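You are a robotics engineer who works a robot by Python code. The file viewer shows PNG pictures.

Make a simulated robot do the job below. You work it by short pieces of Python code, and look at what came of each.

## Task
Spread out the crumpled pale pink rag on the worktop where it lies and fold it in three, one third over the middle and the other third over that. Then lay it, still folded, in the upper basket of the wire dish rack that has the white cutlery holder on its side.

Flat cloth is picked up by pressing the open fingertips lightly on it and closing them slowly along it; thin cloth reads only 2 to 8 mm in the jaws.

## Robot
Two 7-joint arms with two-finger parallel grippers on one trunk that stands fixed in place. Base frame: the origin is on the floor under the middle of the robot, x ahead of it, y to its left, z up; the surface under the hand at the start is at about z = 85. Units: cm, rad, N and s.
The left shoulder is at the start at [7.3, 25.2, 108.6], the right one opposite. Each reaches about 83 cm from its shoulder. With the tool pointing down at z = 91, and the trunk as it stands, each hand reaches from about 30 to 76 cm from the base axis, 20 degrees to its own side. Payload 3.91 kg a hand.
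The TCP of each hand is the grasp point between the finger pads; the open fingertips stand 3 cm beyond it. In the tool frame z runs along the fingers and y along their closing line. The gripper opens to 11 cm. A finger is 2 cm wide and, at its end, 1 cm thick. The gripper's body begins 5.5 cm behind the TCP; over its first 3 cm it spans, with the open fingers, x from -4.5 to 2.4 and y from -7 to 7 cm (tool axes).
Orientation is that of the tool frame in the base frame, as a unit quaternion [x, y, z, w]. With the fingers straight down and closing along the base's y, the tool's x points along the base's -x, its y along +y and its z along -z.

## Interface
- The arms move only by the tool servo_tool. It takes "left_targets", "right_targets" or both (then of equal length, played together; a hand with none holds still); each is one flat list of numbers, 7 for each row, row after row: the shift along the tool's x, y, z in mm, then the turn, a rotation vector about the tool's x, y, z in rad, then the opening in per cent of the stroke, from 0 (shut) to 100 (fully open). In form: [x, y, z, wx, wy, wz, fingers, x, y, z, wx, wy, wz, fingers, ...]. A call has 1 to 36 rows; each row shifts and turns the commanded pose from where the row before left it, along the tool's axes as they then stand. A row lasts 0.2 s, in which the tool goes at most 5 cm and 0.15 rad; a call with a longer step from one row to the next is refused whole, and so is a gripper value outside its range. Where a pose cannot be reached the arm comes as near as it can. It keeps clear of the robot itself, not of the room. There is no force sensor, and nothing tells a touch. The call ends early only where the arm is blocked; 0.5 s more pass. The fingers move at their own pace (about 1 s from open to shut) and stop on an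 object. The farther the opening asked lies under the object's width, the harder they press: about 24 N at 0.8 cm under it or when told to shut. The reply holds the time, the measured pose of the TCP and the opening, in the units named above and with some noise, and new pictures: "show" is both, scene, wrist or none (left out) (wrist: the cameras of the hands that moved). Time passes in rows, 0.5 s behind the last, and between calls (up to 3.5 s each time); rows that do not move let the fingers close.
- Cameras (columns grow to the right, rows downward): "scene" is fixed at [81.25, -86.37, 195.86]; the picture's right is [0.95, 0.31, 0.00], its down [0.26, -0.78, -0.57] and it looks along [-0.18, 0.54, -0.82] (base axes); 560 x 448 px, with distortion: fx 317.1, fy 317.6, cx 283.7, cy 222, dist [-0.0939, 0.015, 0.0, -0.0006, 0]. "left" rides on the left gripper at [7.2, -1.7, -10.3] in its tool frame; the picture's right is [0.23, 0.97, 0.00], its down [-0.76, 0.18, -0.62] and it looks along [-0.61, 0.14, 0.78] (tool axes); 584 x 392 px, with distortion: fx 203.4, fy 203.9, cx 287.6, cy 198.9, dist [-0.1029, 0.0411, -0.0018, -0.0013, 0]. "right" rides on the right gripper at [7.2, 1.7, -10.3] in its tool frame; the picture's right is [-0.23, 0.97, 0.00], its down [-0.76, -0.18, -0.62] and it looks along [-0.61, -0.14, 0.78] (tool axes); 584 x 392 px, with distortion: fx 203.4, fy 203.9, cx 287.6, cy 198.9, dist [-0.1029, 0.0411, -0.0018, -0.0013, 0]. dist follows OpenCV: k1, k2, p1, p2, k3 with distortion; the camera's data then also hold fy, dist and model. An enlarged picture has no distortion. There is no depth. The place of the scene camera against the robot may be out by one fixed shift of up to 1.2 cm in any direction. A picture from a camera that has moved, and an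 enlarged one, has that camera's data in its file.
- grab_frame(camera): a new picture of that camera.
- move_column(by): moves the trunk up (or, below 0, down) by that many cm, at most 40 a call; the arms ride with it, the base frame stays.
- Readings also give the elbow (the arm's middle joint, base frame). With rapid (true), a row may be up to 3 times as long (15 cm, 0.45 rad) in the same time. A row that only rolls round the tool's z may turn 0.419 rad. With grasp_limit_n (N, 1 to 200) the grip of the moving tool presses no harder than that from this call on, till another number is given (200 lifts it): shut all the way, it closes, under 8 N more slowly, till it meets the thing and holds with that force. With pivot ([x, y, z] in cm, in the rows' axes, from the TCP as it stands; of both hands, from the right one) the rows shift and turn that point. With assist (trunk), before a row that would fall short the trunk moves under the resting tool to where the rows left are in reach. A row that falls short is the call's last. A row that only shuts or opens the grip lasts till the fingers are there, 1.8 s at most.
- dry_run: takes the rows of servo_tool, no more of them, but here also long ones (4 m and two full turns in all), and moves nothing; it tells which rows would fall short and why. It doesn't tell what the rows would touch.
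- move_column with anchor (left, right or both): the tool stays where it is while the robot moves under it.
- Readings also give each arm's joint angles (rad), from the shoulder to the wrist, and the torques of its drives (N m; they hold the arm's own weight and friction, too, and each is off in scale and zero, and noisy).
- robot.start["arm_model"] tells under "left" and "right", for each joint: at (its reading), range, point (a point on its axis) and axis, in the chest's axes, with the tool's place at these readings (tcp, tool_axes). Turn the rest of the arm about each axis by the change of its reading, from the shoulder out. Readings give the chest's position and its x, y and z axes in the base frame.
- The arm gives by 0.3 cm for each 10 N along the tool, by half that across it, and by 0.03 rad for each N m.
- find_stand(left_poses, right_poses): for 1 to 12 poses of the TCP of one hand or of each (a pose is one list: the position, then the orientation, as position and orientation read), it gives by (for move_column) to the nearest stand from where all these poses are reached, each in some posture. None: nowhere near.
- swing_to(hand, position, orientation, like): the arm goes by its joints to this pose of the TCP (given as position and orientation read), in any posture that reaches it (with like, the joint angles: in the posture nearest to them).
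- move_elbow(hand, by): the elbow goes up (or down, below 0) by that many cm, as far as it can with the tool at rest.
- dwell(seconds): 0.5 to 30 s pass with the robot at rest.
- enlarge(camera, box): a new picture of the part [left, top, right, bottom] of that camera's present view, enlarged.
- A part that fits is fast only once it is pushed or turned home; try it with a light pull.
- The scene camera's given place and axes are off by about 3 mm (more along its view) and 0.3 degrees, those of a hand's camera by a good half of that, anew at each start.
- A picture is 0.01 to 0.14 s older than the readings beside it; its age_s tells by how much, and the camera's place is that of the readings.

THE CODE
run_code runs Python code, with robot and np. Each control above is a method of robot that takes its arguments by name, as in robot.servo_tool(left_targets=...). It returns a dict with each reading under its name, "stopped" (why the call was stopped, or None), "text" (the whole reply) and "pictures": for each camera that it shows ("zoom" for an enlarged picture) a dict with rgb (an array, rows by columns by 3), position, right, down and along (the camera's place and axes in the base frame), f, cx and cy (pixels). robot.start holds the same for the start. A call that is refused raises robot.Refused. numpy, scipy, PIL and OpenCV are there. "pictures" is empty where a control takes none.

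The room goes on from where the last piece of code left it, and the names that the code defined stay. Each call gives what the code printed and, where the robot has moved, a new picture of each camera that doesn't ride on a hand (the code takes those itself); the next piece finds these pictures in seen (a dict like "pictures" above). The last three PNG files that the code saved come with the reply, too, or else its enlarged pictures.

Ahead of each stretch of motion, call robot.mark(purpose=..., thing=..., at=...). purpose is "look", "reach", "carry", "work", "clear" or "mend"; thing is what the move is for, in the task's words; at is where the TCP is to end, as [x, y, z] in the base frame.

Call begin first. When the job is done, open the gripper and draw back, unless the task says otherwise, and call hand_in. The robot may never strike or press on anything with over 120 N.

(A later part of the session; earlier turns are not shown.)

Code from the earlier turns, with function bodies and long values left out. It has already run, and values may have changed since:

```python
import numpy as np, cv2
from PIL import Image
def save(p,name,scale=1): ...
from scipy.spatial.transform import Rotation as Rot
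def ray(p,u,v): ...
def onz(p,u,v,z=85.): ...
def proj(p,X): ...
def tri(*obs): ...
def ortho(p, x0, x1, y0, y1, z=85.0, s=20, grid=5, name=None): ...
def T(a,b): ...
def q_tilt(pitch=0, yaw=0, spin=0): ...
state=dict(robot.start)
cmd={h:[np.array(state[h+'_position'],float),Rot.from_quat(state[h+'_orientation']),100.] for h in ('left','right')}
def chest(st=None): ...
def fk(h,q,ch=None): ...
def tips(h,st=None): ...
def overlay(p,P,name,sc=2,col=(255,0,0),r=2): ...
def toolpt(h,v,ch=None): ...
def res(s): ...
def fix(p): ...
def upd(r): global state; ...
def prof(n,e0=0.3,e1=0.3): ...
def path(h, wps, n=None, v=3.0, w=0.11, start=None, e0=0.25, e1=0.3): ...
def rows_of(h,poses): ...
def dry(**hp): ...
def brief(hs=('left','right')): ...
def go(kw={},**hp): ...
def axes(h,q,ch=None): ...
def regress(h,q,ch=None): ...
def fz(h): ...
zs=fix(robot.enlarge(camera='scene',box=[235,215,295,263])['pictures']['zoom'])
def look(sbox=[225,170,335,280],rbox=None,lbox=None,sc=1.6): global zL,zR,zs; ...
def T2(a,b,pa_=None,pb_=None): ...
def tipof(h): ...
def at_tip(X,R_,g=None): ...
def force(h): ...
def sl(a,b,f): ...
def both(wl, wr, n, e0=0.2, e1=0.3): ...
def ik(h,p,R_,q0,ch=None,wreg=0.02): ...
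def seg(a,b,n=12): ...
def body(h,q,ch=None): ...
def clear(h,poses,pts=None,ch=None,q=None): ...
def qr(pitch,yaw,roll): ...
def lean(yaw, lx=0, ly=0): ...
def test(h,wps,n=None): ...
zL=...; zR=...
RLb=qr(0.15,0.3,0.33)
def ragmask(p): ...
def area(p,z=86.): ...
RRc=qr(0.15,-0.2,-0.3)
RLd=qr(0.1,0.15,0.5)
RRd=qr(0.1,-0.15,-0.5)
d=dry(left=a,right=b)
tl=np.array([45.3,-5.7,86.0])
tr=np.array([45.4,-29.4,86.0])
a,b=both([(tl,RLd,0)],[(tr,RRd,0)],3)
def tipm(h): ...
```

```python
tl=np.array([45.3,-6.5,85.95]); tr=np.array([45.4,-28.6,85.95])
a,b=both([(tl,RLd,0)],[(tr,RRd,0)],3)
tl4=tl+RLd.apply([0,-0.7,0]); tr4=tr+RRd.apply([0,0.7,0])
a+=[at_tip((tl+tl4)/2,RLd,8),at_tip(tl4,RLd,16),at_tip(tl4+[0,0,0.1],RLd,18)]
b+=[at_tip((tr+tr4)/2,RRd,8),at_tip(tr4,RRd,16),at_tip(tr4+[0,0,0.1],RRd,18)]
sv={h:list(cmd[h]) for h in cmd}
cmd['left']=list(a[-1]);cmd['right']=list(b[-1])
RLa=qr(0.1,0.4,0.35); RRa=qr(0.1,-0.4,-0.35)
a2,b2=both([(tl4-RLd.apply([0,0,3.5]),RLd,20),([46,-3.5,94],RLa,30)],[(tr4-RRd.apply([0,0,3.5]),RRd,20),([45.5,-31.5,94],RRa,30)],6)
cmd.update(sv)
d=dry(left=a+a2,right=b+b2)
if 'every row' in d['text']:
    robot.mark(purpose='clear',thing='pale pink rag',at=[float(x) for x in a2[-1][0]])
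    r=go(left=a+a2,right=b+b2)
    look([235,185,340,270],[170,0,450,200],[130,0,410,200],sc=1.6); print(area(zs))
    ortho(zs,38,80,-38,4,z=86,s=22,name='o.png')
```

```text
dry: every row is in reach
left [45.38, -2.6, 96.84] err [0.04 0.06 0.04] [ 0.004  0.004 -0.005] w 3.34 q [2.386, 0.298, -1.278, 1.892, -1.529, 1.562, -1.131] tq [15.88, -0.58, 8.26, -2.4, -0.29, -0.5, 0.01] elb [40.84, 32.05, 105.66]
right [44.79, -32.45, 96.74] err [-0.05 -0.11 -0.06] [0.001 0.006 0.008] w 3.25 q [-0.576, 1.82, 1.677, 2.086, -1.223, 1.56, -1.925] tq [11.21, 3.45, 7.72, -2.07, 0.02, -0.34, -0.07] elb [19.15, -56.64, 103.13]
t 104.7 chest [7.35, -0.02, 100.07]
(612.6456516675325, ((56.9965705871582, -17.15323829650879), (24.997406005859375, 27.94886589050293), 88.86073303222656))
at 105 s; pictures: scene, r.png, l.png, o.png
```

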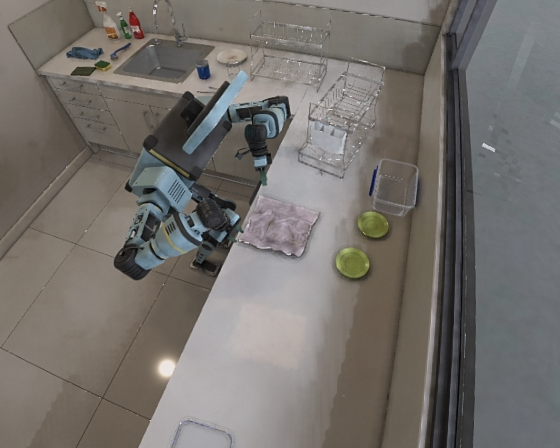

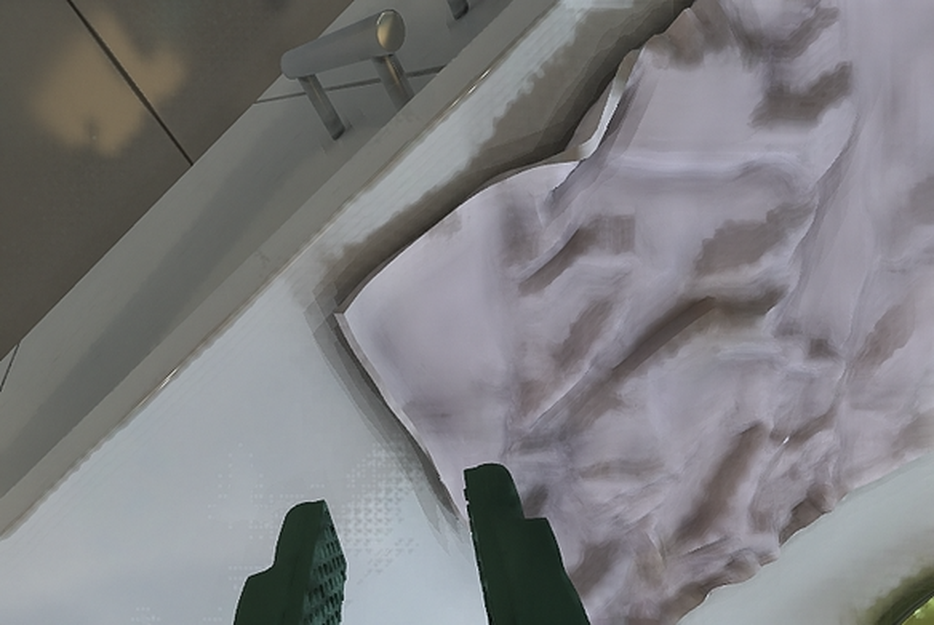

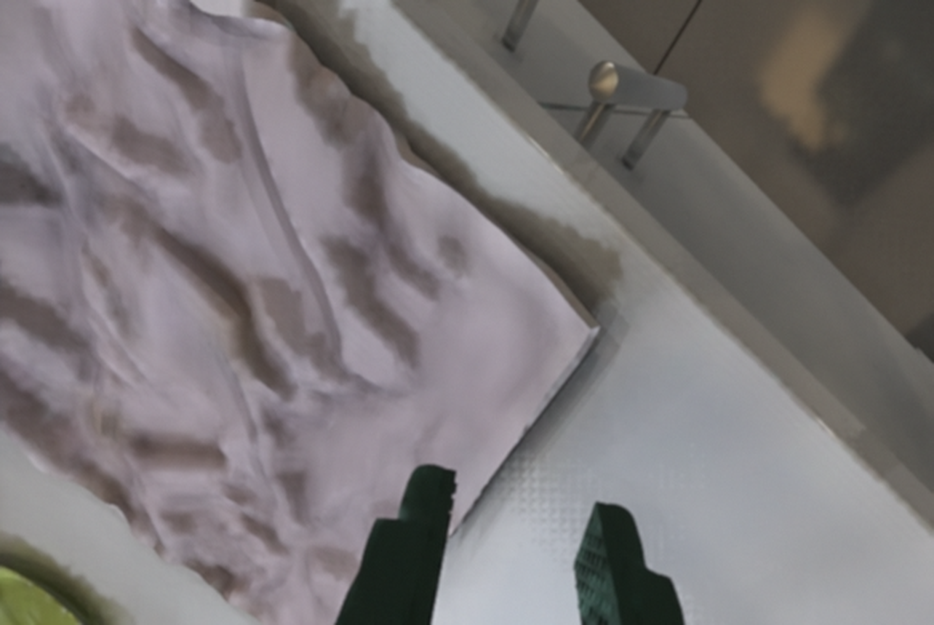

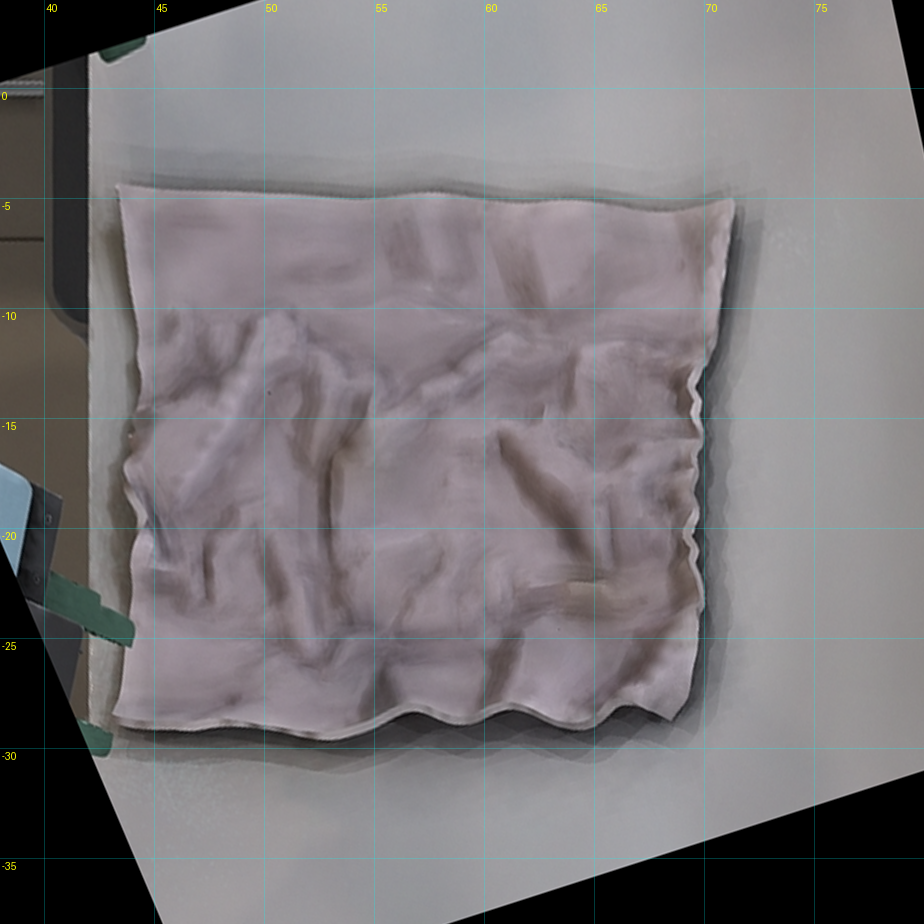

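```python
zRa=robot.enlarge(camera='right',box=[240,0,440,134])['pictures']['zoom']
zLa=robot.enlarge(camera='left',box=[150,0,350,134])['pictures']['zoom']
zsa=fix(robot.enlarge(camera='scene',box=[228,188,292,248])['pictures']['zoom'])
ims=[ortho(p_,40,49,-32,-2,z=85.4,s=36,grid=1) for p_ in (zsa,zRa,zLa)]
W=Image.new('RGB',(324*3,1080));[W.paste(m,(324*i,0)) for i,m in enumerate(ims)];W.save('o.png')
print(zRa['position'],zLa['position'])
```

```text
[ 36.6  -30.85 106.36] [ 37.02  -3.97 106.35]
at 105 s; pictures: o.png
```

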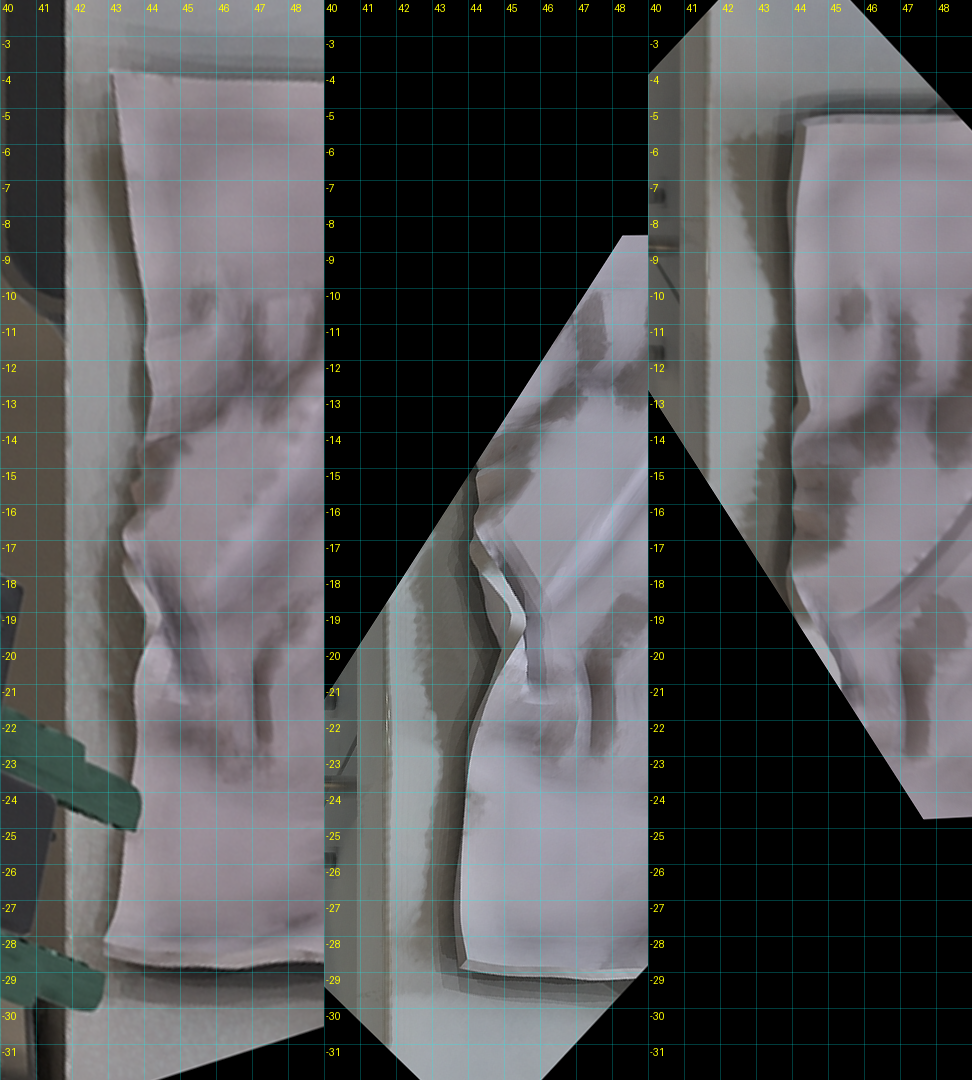

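```python
RLf=lean(1.57,0.15,-0.28); RRf=lean(-1.57,0.15,0.12)
a,b=both([([57,-6,95],sl(cmd['left'][1],RLf,.55),36),([68.8,-7.0,91.5],RLf,40)],[([57,-29,95],sl(cmd['right'][1],RRf,.55),36),([67.5,-27.6,91.5],RRf,40)],15)
d=dry(left=a,right=b); print(clear('left',a))
if 'every row' in d['text']:
    robot.mark(purpose='reach',thing='pale pink rag',at=[float(x) for x in a[-1][0]])
    r=go(left=a,right=b)
    look([255,165,355,270],[170,30,430,220],[170,30,430,220],sc=1.8)
```

```text
dry: left hand would fall short: row 15 (row 15: the arm would meet the robot's body; short by 0.4 cm and 0.017 rad; the last pose is in reach with the trunk moved by 5.0 cm; with assist the robot looks for a place from which the rows are in reach)
([(0.0, 10.8), (0.0, 10.4), (0.0, 9.8), (0.0, 9.2), (0.0, 8.6), (0.0, 8.1), (0.0, 7.6), (0.0, 6.7), (0.0, 5.9), (0.0, 5.2), (0.0, 4.8), (0.0, 4.6), (0.0, 4.9), (0.0, 5.5), (0.0, 5.8)], array([ 2.39, -0.22, -1.34,  0.44, -1.54,  1.52, -0.89]))
at 105 s; pictures: scene
```

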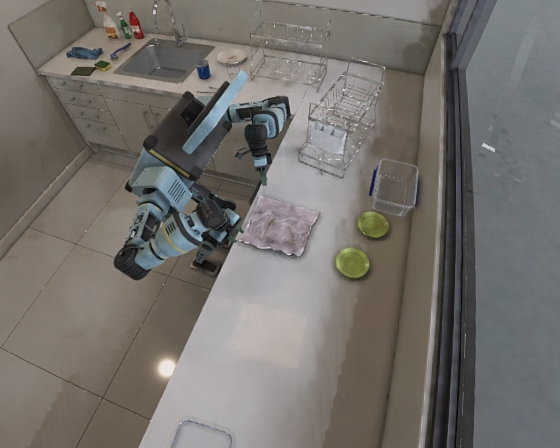

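```python
for lx,ly in [(0.18,-0.3),(0.22,-0.28),(0.22,-0.33),(0.26,-0.28),(0.3,-0.25)]:
    R_=lean(1.57,lx,ly)
    wp=[([57,-6,95],sl(cmd['left'][1],R_,.55),36),([68.3,-6.6,91.0],R_,40),([69.8,-6.8,85.8],R_,40),([69.8,-6.0,86.0],R_,0),([67,-6.3,91],R_,0),([62,-6.3,93],R_,0)]
    print(lx,ly,test('left',wp,30),min(c for e,c in clear('left',path('left',[at_tip(*w) for w in wp],n=20))))
```

```text
Traceback (most recent call last):
  File "code56", line 5, in <module>
    print(lx,ly,test('left',wp,30),min(c for e,c in clear('left',path('left',[at_tip(*w) for w in wp],n=20))))
                                   ~~~^^^^^^^^^^^^^^^^^^^^^^^^^^^^^^^^^^^^^^^^^^^^^^^^^^^^^^^^^^^^^^^^^^^^^^^
  File "code56", line 5, in <genexpr>
    print(lx,ly,test('left',wp,30),min(c for e,c in clear('left',path('left',[at_tip(*w) for w in wp],n=20))))
                                             ^^^
ValueError: too many values to unpack (expected 2)
at 105 s; pictures: scene
```

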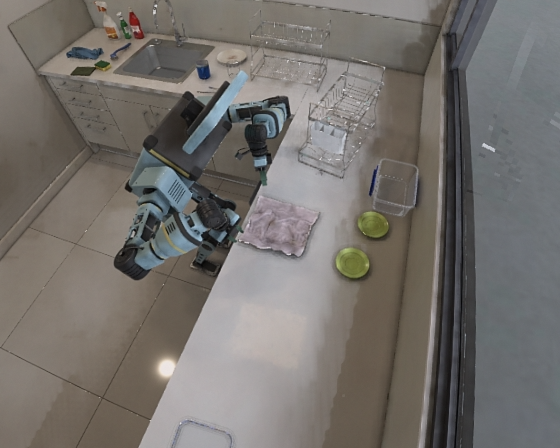

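```python
for lx,ly in [(0.18,-0.3),(0.22,-0.28),(0.22,-0.33),(0.26,-0.28),(0.3,-0.25)]:
    R_=lean(1.57,lx,ly)
    wp=[([57,-6,95],sl(cmd['left'][1],R_,.55),36),([68.3,-6.6,91.0],R_,40),([69.8,-6.8,85.8],R_,40),([69.8,-6.0,86.0],R_,0),([67,-6.3,91],R_,0),([62,-6.3,93],R_,0)]
    print(lx,ly,test('left',wp,30),min(c for e,c in clear('left',path('left',[at_tip(*w) for w in wp],n=20))[0]))
```

```text
0.18 -0.3 ok 3.7
0.22 -0.28 ok 3.9
0.22 -0.33 ok 3.0
0.26 -0.28 ok 3.8
0.3 -0.25 ok 4.3
at 105 s; pictures: scene
```

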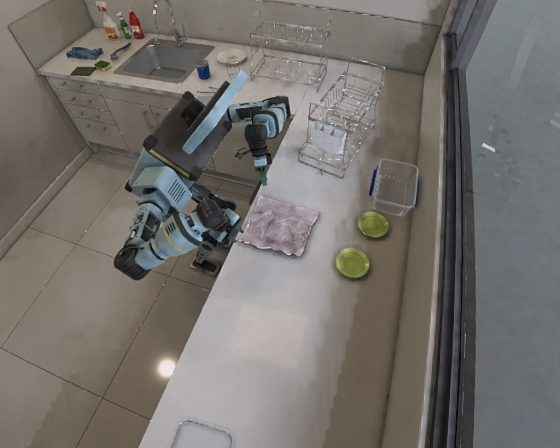

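```python
RLf=lean(1.57,0.2,-0.29); RRf=lean(-1.57,0.14,0.12)
a,b=both([([57,-6,95],sl(cmd['left'][1],RLf,.55),36),([68.3,-6.6,91.0],RLf,40)],[([57,-29,95],sl(cmd['right'][1],RRf,.55),36),([67.3,-27.8,91.0],RRf,40)],15)
d=dry(left=a,right=b)
if 'every row' in d['text']:
    robot.mark(purpose='reach',thing='pale pink rag',at=[float(x) for x in a[-1][0]])
    r=go(left=a,right=b)
    look([255,165,355,270],[170,30,430,220],[170,30,430,220],sc=1.8)
```

```text
dry: every row is in reach
left [67.65, -5.83, 93.83] err [-0.06 -0.08  0.01] [-0.003 -0.001  0.   ] w 4.34 q [2.335, -0.089, -1.344, 0.723, -1.59, 1.466, -0.75] tq [21.59, 0.58, 5.85, 0.86, 0.03, -0.57, -0.02] elb [41.47, 19.3, 104.23]
right [66.86, -28.35, 93.83] err [-0.02 -0.19 -0.12] [0.005 0.003 0.004] w 4.39 q [-0.682, 2.503, 1.52, 1.136, -1.384, 1.576, -1.061] tq [21.82, 1.18, 7.73, -0.46, -0.09, -0.26, -0.03] elb [36.38, -42.68, 106.84]
t 108.3 chest [7.27, 0.03, 100.59]
at 108 s; pictures: scene, s.png, r.png, l.png
```

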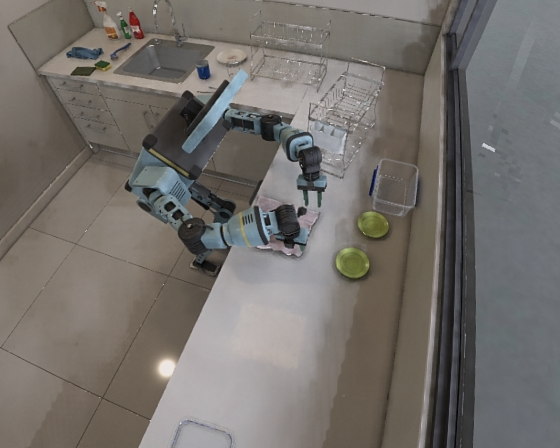

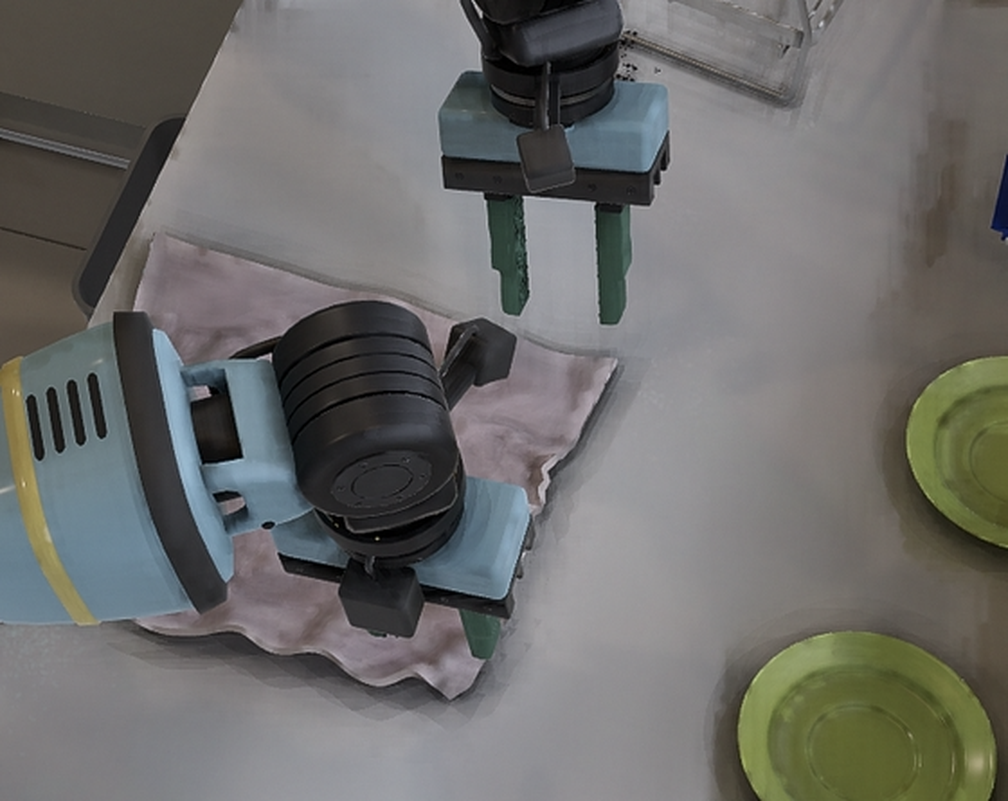

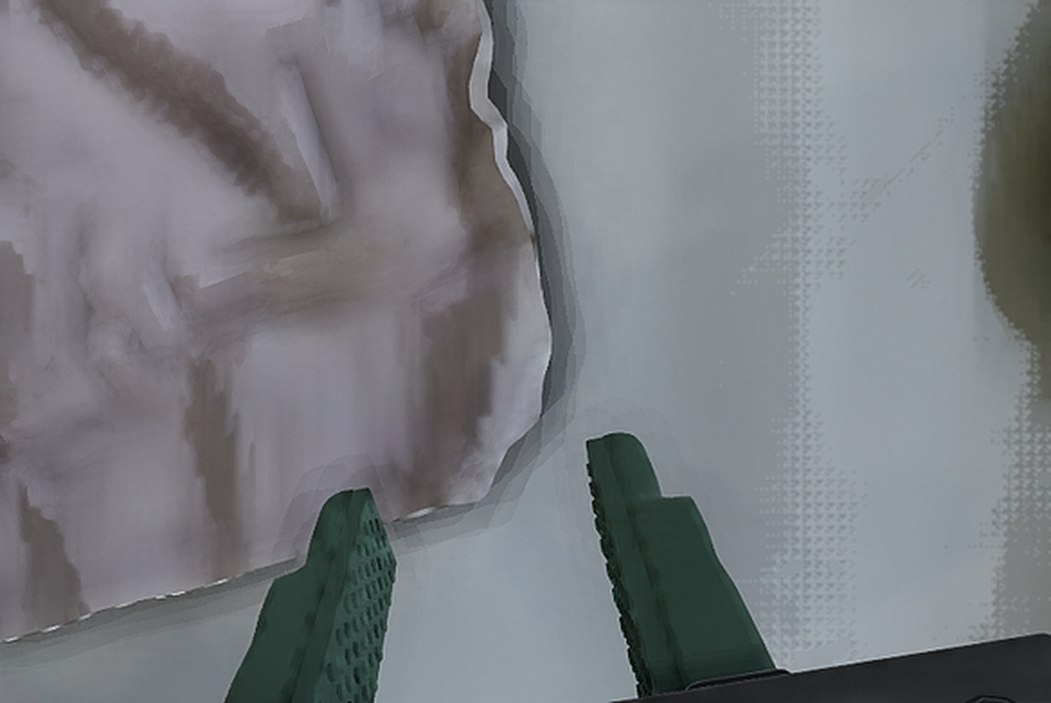

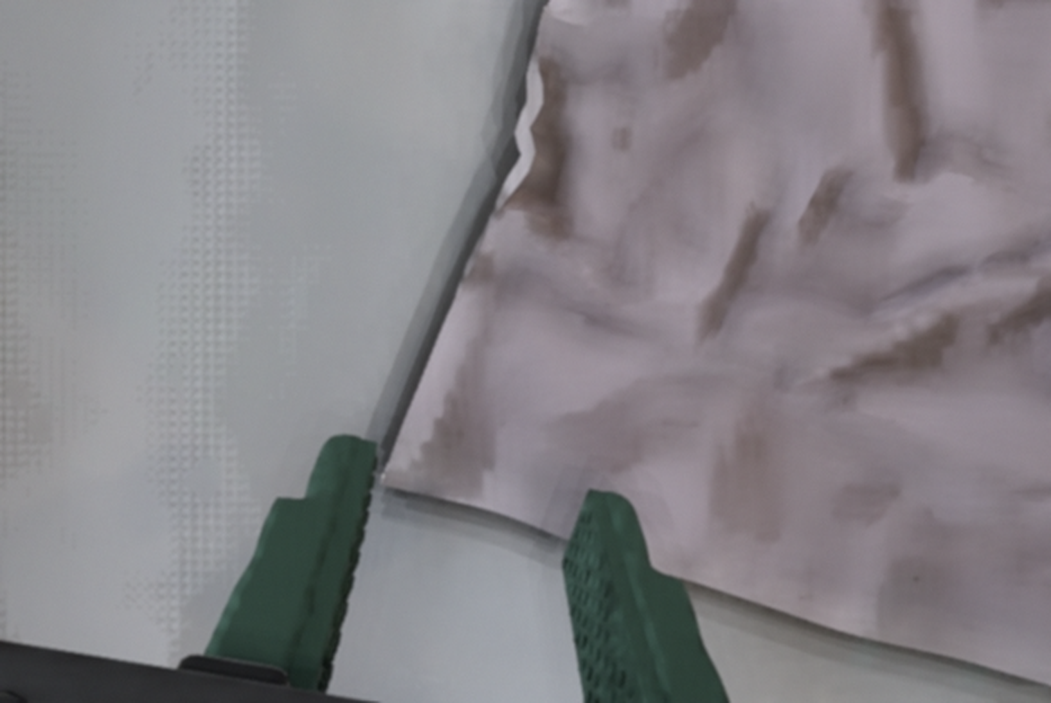

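```python
k=1.8
print('C2',T2((618,358),(384,486),zs,zL))
print('far edge L',T2((560,455),(497,210),zs,zL),[onz(zL,440/k,335/k,z).round(1) for z in (85.6,86.4)])
print('C1',T2((452,699),(487,500),zs,zR),T2((473,682),(540,418),zs,zR))
print([onz(zR,550/k,350/k,z).round(1) for z in (86.5,87.5)])
print('trough',onz(zR,400/k,430/k,85.5).round(1))
```

```text
C2 (array([71.36, -5.56, 86.67]), array([0.11, 0.11]))
far edge L (array([ 69.99, -12.77,  86.55]), array([0.05, 0.05])) [array([70.8, -9.7, 85.6]), array([70.7, -9.7, 86.4])]
C1 (array([ 68.21, -29.23,  86.89]), array([0.49, 0.49])) (array([ 69.5 , -27.67,  86.54]), array([0.1, 0.1]))
[array([ 70.2, -26.1,  86.5]), array([ 70. , -25.9,  87.5])]
trough [ 65.9 -27.2  85.5]
at 108 s; pictures: none, as the robot has not moved
```

```python
RLg=qr(-0.39,2.1,0.03); RRg=qr(-0.24,-2.1,-0.02)
print(RLg.as_matrix().round(2),RRg.as_matrix().round(2))
uL=np.array([0.863,0.505,0]);uR=np.array([0.863,-0.505,0])
inL=np.array([69.15,-7.25,85.8]); inR=np.array([67.4,-27.0,85.72])
G0=33
cL=inL+uL*G0*0.055; cR=inR+uR*G0*0.055
a,b=both([(cL+[-0.5,0.5,2.5],RLg,G0+2),(cL,RLg,G0)],[(cR+[-0.3,-0.3,2.5],RRg,G0+2),(cR,RRg,G0)],8,e1=0.4)
for g in (26,19,12,5,0):
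    a.append(at_tip(inL+uL*(max(g,2)*0.055+0.1*(G0-g)/G0),RLg,g)); b.append(at_tip(inR+uR*(max(g,2)*0.055+0.1*(G0-g)/G0),RRg,g))
d=dry(left=a,right=b); print(clear('left',a))
if 'every row' in d['text']:
    robot.mark(purpose='reach',thing='pale pink rag',at=[float(x) for x in a[-1][0]])
    r=go(left=a,right=b); print(force('left'),force('right'))
    look([235,175,345,270],[200,70,400,210],[200,70,400,210],sc=1.6)
```

```text
[[ 0.47 -0.86  0.22]
 [-0.8  -0.51 -0.31]
 [ 0.38 -0.03 -0.92]] [[ 0.49  0.86  0.14]
 [ 0.84 -0.51  0.2 ]
 [ 0.24  0.02 -0.97]]
dry: every row is in reach
([(0.0, 4.0), (0.0, 3.7), (0.0, 3.4), (0.0, 3.2), (0.0, 3.1), (0.0, 3.1), (0.0, 3.5), (0.0, 3.6), (0.0, 3.7), (0.0, 3.8), (0.0, 3.9), (0.0, 4.0), (0.0, 4.0)], array([ 2.24, -0.07, -1.37,  0.77, -1.63,  1.35, -0.21]))
left [68.66, -6.28, 88.66] err [-0.02 -0.07  0.09] [-0.006 -0.002 -0.003] w 0.0 q [2.258, -0.07, -1.363, 0.763, -1.627, 1.365, -0.208] tq [21.94, 0.05, 6.16, 0.75, 0.13, -0.47, -0.08] elb [42.04, 20.25, 100.76]
right [67.19, -27.7, 88.47] err [ 0.02 -0.01 -0.16] [ 0.001 -0.003  0.007] w 0.33 q [-0.744, 2.466, 1.489, 1.185, -1.344, 1.449, -0.525] tq [21.57, 0.99, 7.8, -0.73, 0.06, -0.27, 0.0] elb [36.36, -43.54, 103.75]
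t 111.2 chest [7.36, -0.02, 99.85]
[ 0.4 -0.4 -0.6] [ 0.3  0.5 -1.2]
at 111 s; pictures: scene, s.png, r.png, l.png
```

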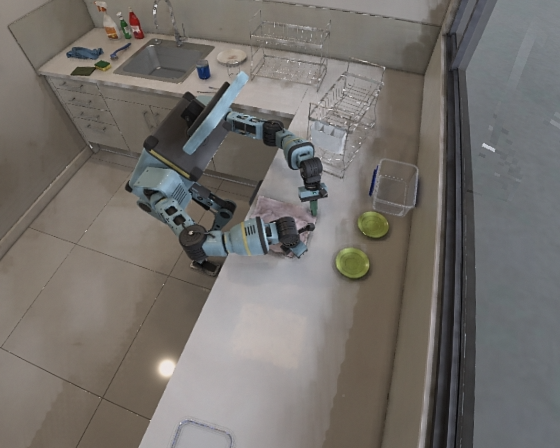

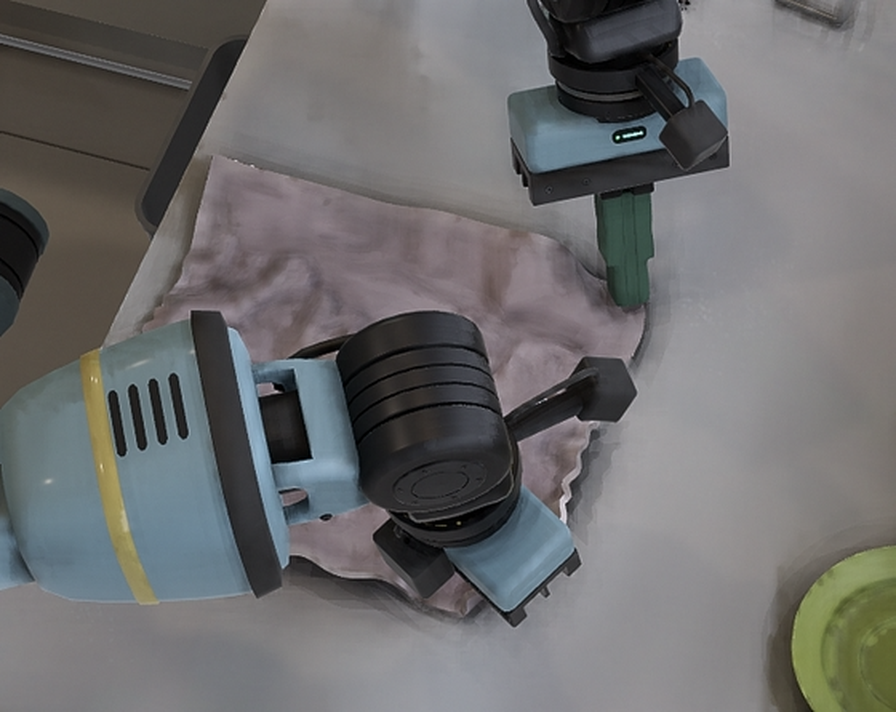

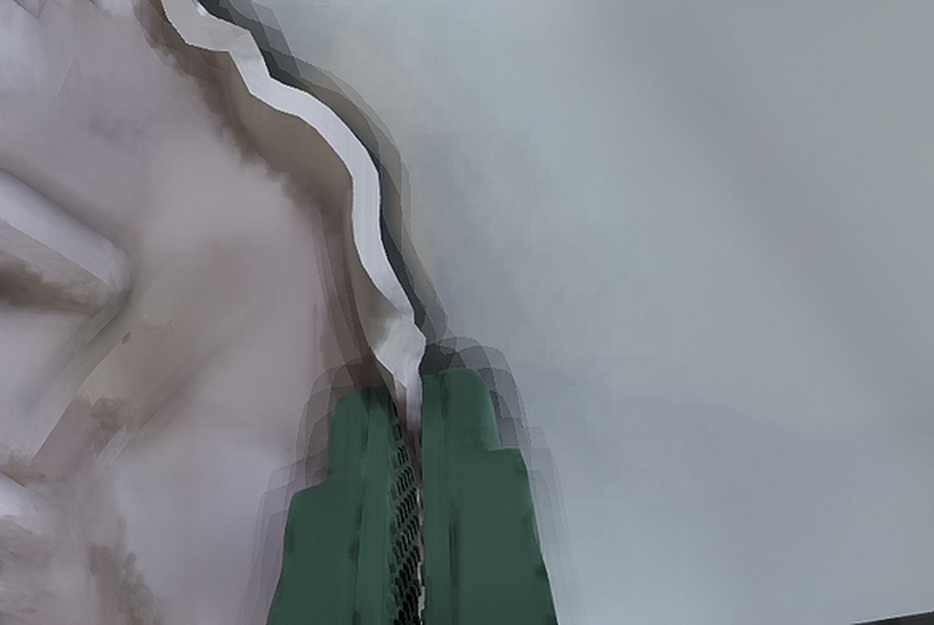

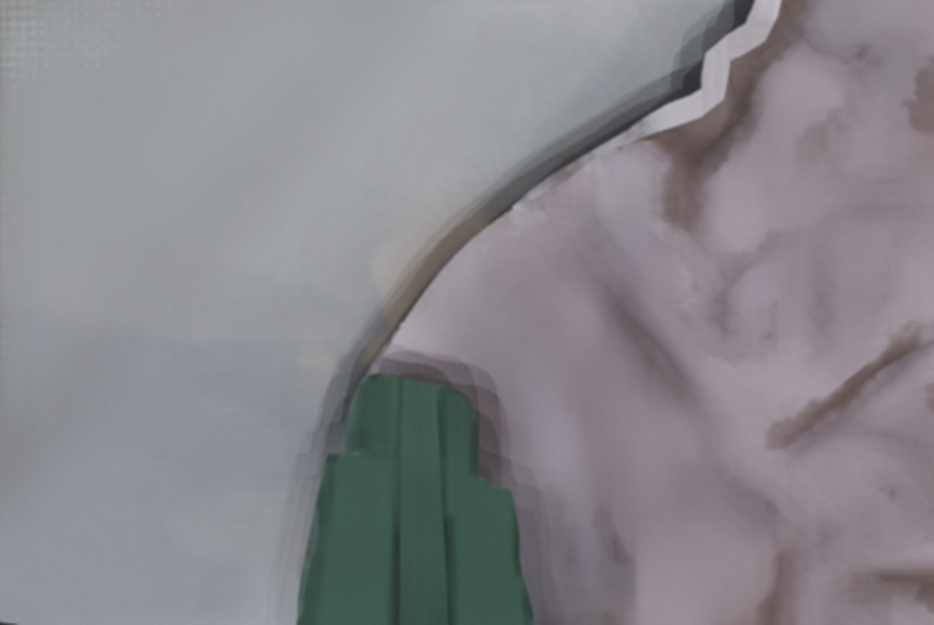

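```python
robot.mark(purpose='mend',thing='pale pink rag',at=[float(x) for x in at_tip(cL+[-0.9,0,2.6],RLg)[0]])
t0=tipof('left')
a=path('left',[at_tip(t0+[-0.2,0.3,1.5],RLg,5),at_tip(cL+[-0.9,0,2.6],RLg,42)],n=5)
d=dry(left=a)
if 'every row' in d['text']:
    r=go(left=a)
    look([275,180,335,230],None,[170,30,430,220],sc=1.8)
```

```text
dry: every row is in reach
left [69.15, -5.33, 91.16] err [-0.01  0.06 -0.01] [-0.003  0.001  0.001] w 4.56 q [2.302, -0.077, -1.344, 0.712, -1.606, 1.4, -0.246] tq [22.06, -0.4, 6.11, 0.41, 0.12, -0.46, -0.11] elb [42.03, 19.7, 102.71]
t 112.9 chest [7.35, -0.02, 99.85]
at 113 s; pictures: scene, s.png, l.png
```

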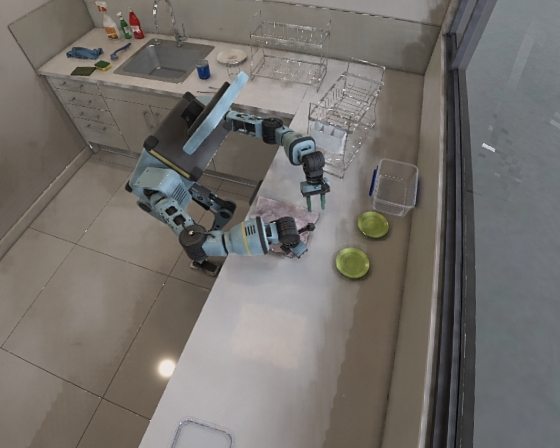

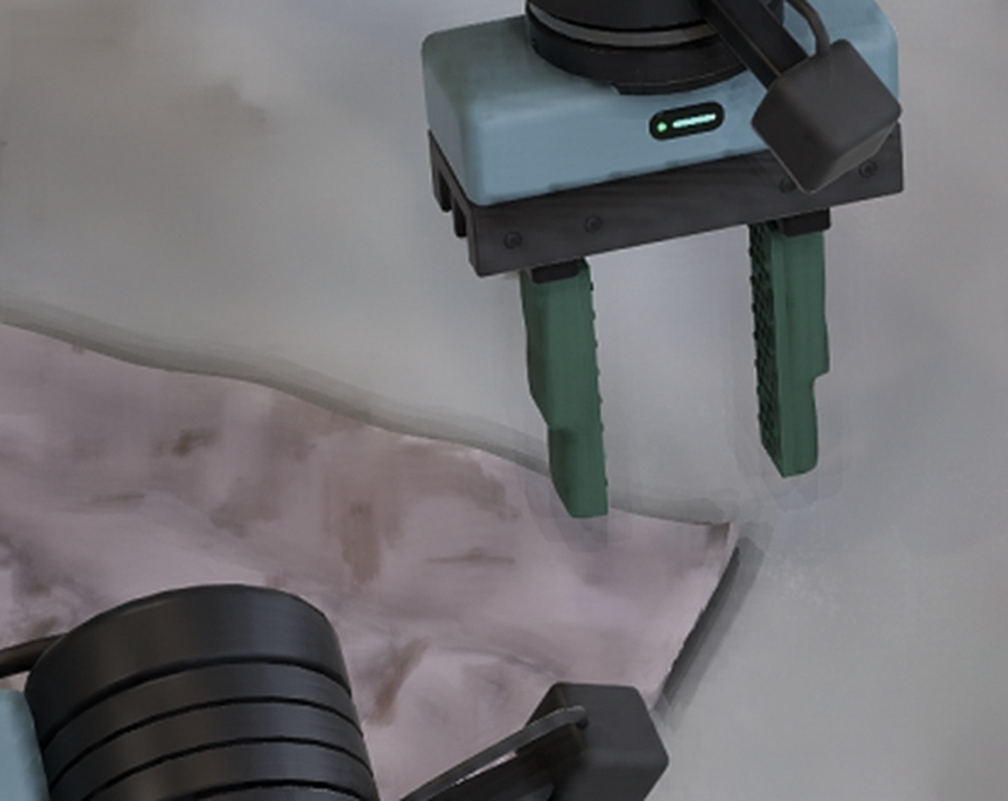

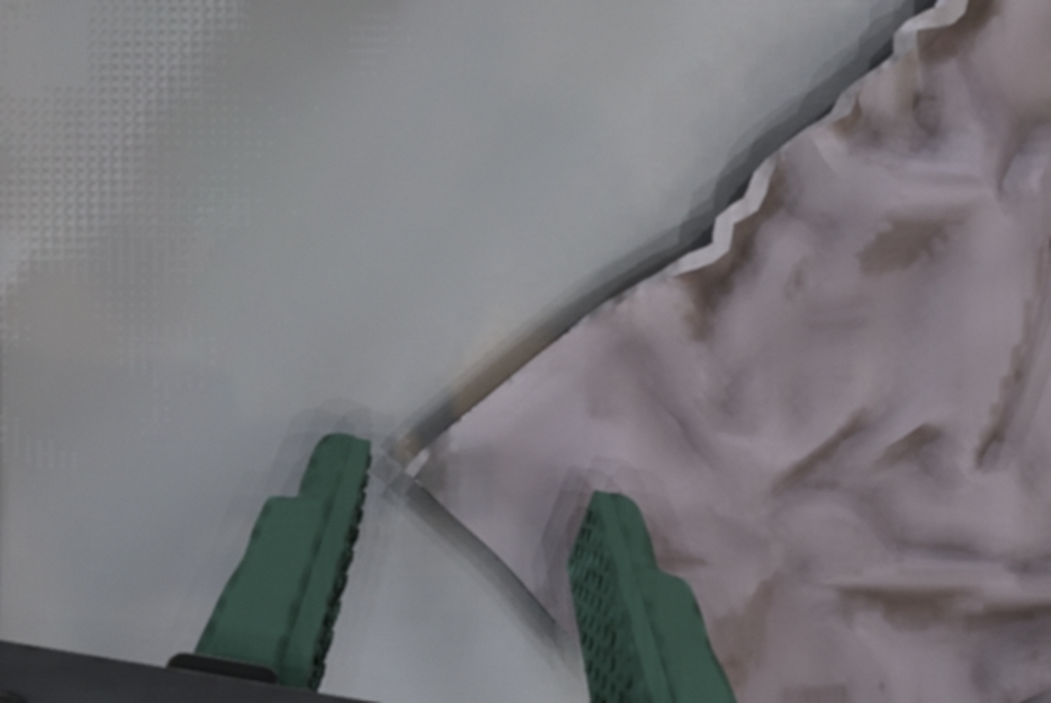

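```python
k=1.8
c,e=T2((731,523),(405,470),zs,zL); print(c,e)
RLg=qr(-0.39,2.1,0.0)
inL=np.array([c[0],c[1],85.42])-uL*3.2+np.array([0.505,-0.863,0])*0.8; print(inL)
G0=38
cL=inL+uL*G0*0.055
a=path('left',[at_tip(cL,RLg,G0)],n=4,e1=0.6)
d=dry(left=a)
if 'every row' in d['text']:
    robot.mark(purpose='mend',thing='pale pink rag',at=[float(x) for x in a[-1][0]])
    r=go(left=a); print(force('left'))
    look([275,180,335,230],None,[200,70,400,210],sc=1.6)
```

```text
[71.22 -5.79 86.38] [0.08 0.08]
[68.8624 -8.0964 85.42  ]
dry: every row is in reach
left [69.97, -6.15, 88.25] err [-0.12 -0.09  0.06] [-0.005  0.004  0.004] w 4.22 q [2.262, -0.138, -1.34, 0.578, -1.595, 1.367, -0.34] tq [20.42, -0.52, 4.42, 1.47, 0.0, -0.44, -0.02] elb [41.33, 17.8, 101.47]
t 114.0 chest [7.33, -0.01, 99.85]
[-0.4  0.7  2.6]
at 114 s; pictures: scene, s.png, l.png
```

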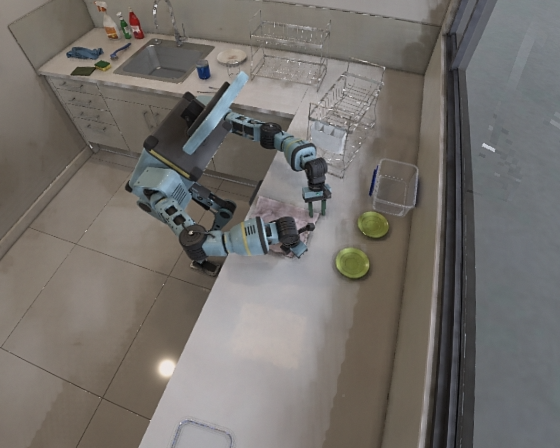

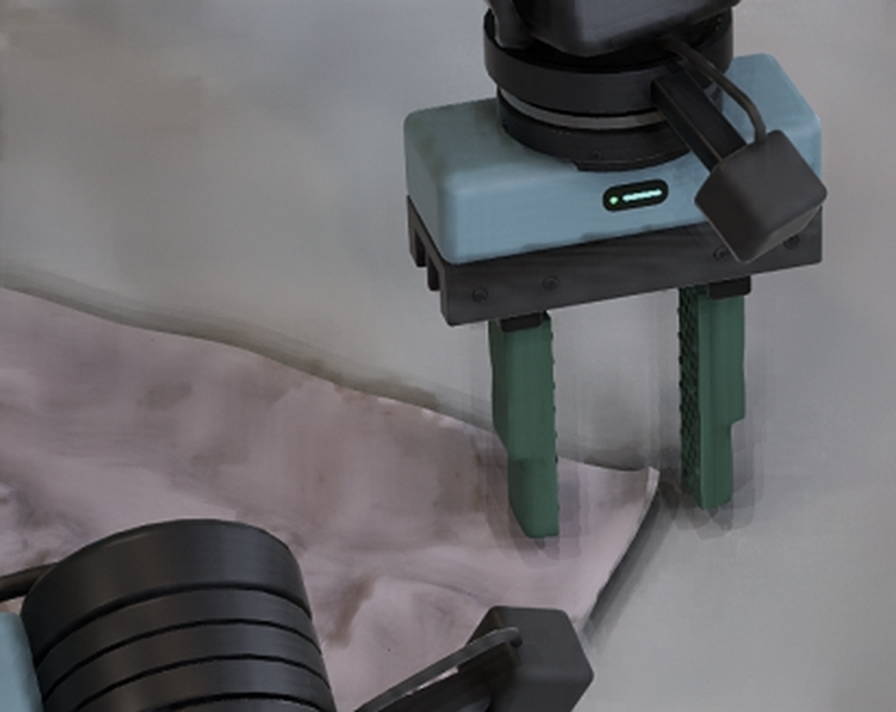

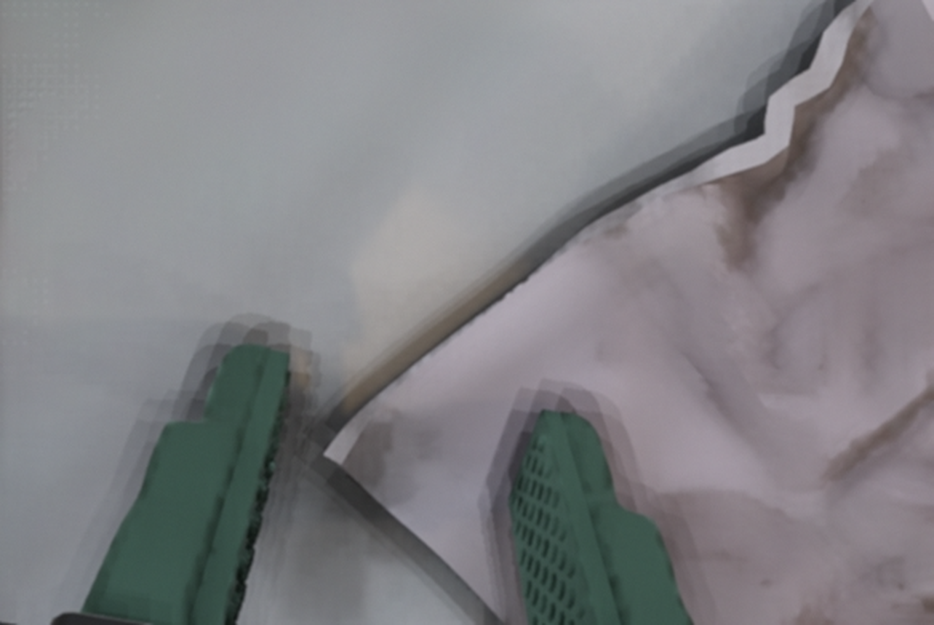

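```python
a=[]
for g in (32,26,20,14,8,3,0):
    a.append(at_tip(inL+[0,0,-0.03]+uL*(max(g,2)*0.055+0.4*(G0-g)/G0),RLg,g))
robot.mark(purpose='mend',thing='pale pink rag',at=[float(x) for x in a[-1][0]])
r=go(left=a); print(force('left'))
look([235,175,345,270],None,[200,70,400,210],sc=1.6)
```

```text
left [68.81, -6.96, 88.29] err [ 0.08 -0.11  0.13] [-0.004  0.004  0.002] w 0.32 q [2.253, -0.101, -1.349, 0.696, -1.606, 1.363, -0.255] tq [18.79, -0.83, 4.76, 0.58, 0.23, -0.16, -0.07] elb [41.79, 18.9, 101.11]
t 116.0 chest [7.33, -0.01, 99.85]
[0.4 0.4 4.5]
at 116 s; pictures: scene, s.png, l.png
```

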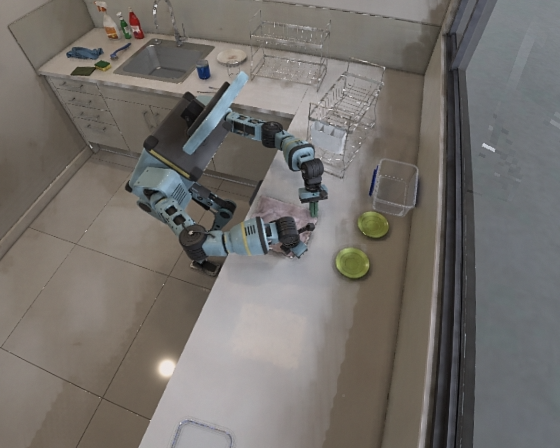

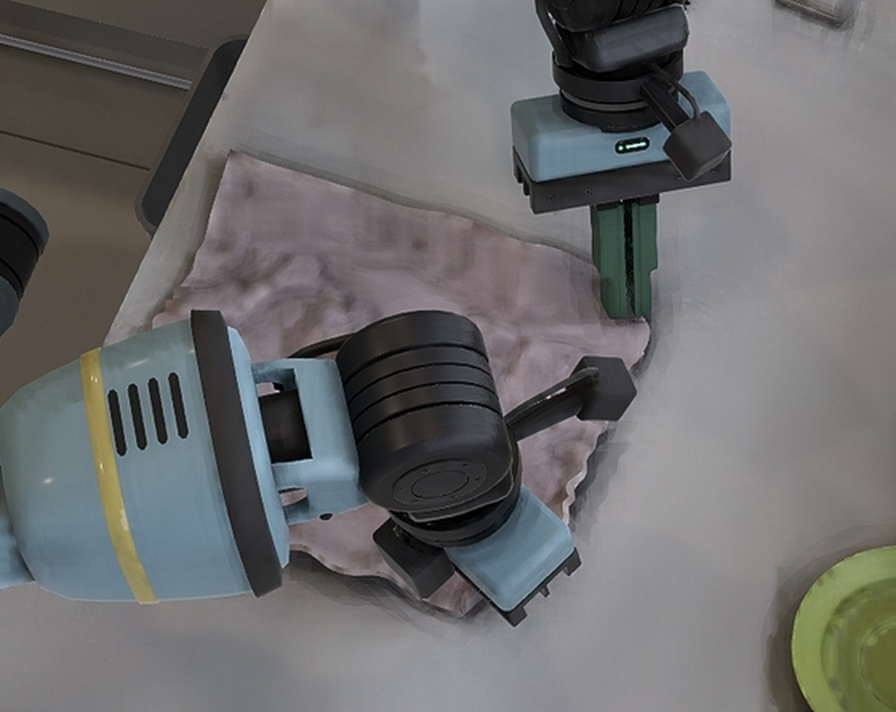

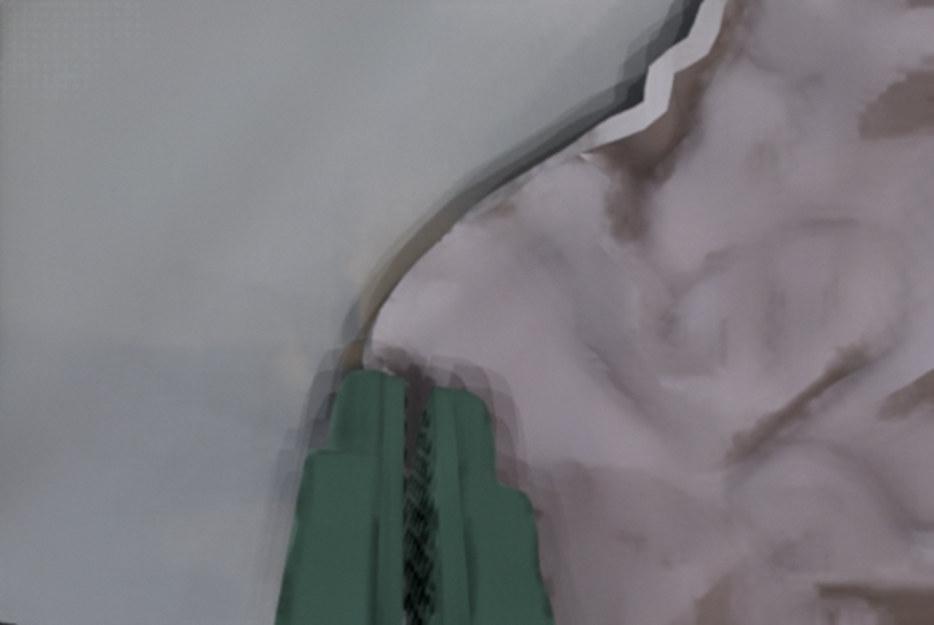

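```python
print('C3',onz(zs,231/1.6,151/1.6,87.2))
RLe=qr(-0.2,1.25,0.48); RRe=qr(-0.18,-1.25,-0.48)
print(RLe.as_matrix().round(2),RRe.as_matrix().round(2))
tl,tr=tipof('left'),tipof('right'); print(tl,tr)
el=np.array([56.0,-6.9,87.8]); er=np.array([54.8,-28.0,87.8])
wl=[];wr=[]
for th in (25,55,90,125,155,180):
    t=np.radians(th); f=(1-np.cos(t))/2; fy=min(1,th/90); fo=th/180
    def pt(s,e,h): return np.array([s[0]+(e[0]-s[0])*f, s[1]+(e[1]-s[1])*fy, s[2]+(e[2]-s[2])*f+h*np.sin(t)])
    wl.append((pt(tl,el,6.1),sl(RLg,RLe,fo),0)); wr.append((pt(tr,er,6.0),sl(RRg,RRe,fo),0))
a,b=both(wl,wr,18)
d=dry(left=a,right=b); print(clear('left',a))
if 'every row' in d['text']:
    robot.mark(purpose='work',thing='pale pink rag',at=[float(x) for x in a[-1][0]])
    r=go(left=a,right=b); print(force('left'),force('right'))
    look([225,175,335,270],[],[],sc=1.6)
```

```text
C3 [44.51749989 -4.98284126 87.2       ]
[[-0.31 -0.87  0.38]
 [-0.93  0.19 -0.31]
 [ 0.2  -0.45 -0.87]] [[-0.31  0.87  0.39]
 [ 0.93  0.2   0.3 ]
 [ 0.18  0.45 -0.87]]
[69.30253 -7.83885 85.39   ] [ 67.58123 -27.10605  85.72   ]
dry: every row is in reach
([(0.0, 4.5), (0.0, 4.5), (0.0, 4.4), (0.0, 4.3), (0.0, 4.2), (0.0, 4.4), (0.0, 4.6), (0.0, 5.1), (0.0, 5.7), (0.0, 6.5), (0.0, 7.2), (0.0, 7.5), (0.0, 7.9), (0.0, 8.1), (0.0, 8.2), (0.0, 8.3), (0.0, 8.4), (0.0, 8.4)], array([ 2.31,  0.23, -1.44,  1.7 , -1.82,  1.34, -0.35]))
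left [54.92, -5.98, 90.42] err [ 0.07 -0.02  0.01] [-0.005  0.    -0.003] w 0.3 q [2.302, 0.229, -1.442, 1.693, -1.822, 1.346, -0.346] tq [18.68, -0.38, 8.93, -1.12, -0.24, -0.27, -0.06] elb [41.71, 29.95, 102.31]
right [53.57, -28.95, 90.23] err [-0.07 -0.06 -0.19] [0.006 0.003 0.007] w 0.33 q [-0.702, 1.95, 1.546, 2.012, -1.494, 1.211, -1.004] tq [13.24, 1.71, 8.47, -1.39, -0.2, -0.5, -0.15] elb [23.85, -55.1, 102.07]
t 120.1 chest [7.33, -0.09, 100.03]
[ 0.7 -1.  -0.4] [ 0.5  1.2 -0.5]
at 120 s; pictures: scene, s.png, r.png, l.png
```

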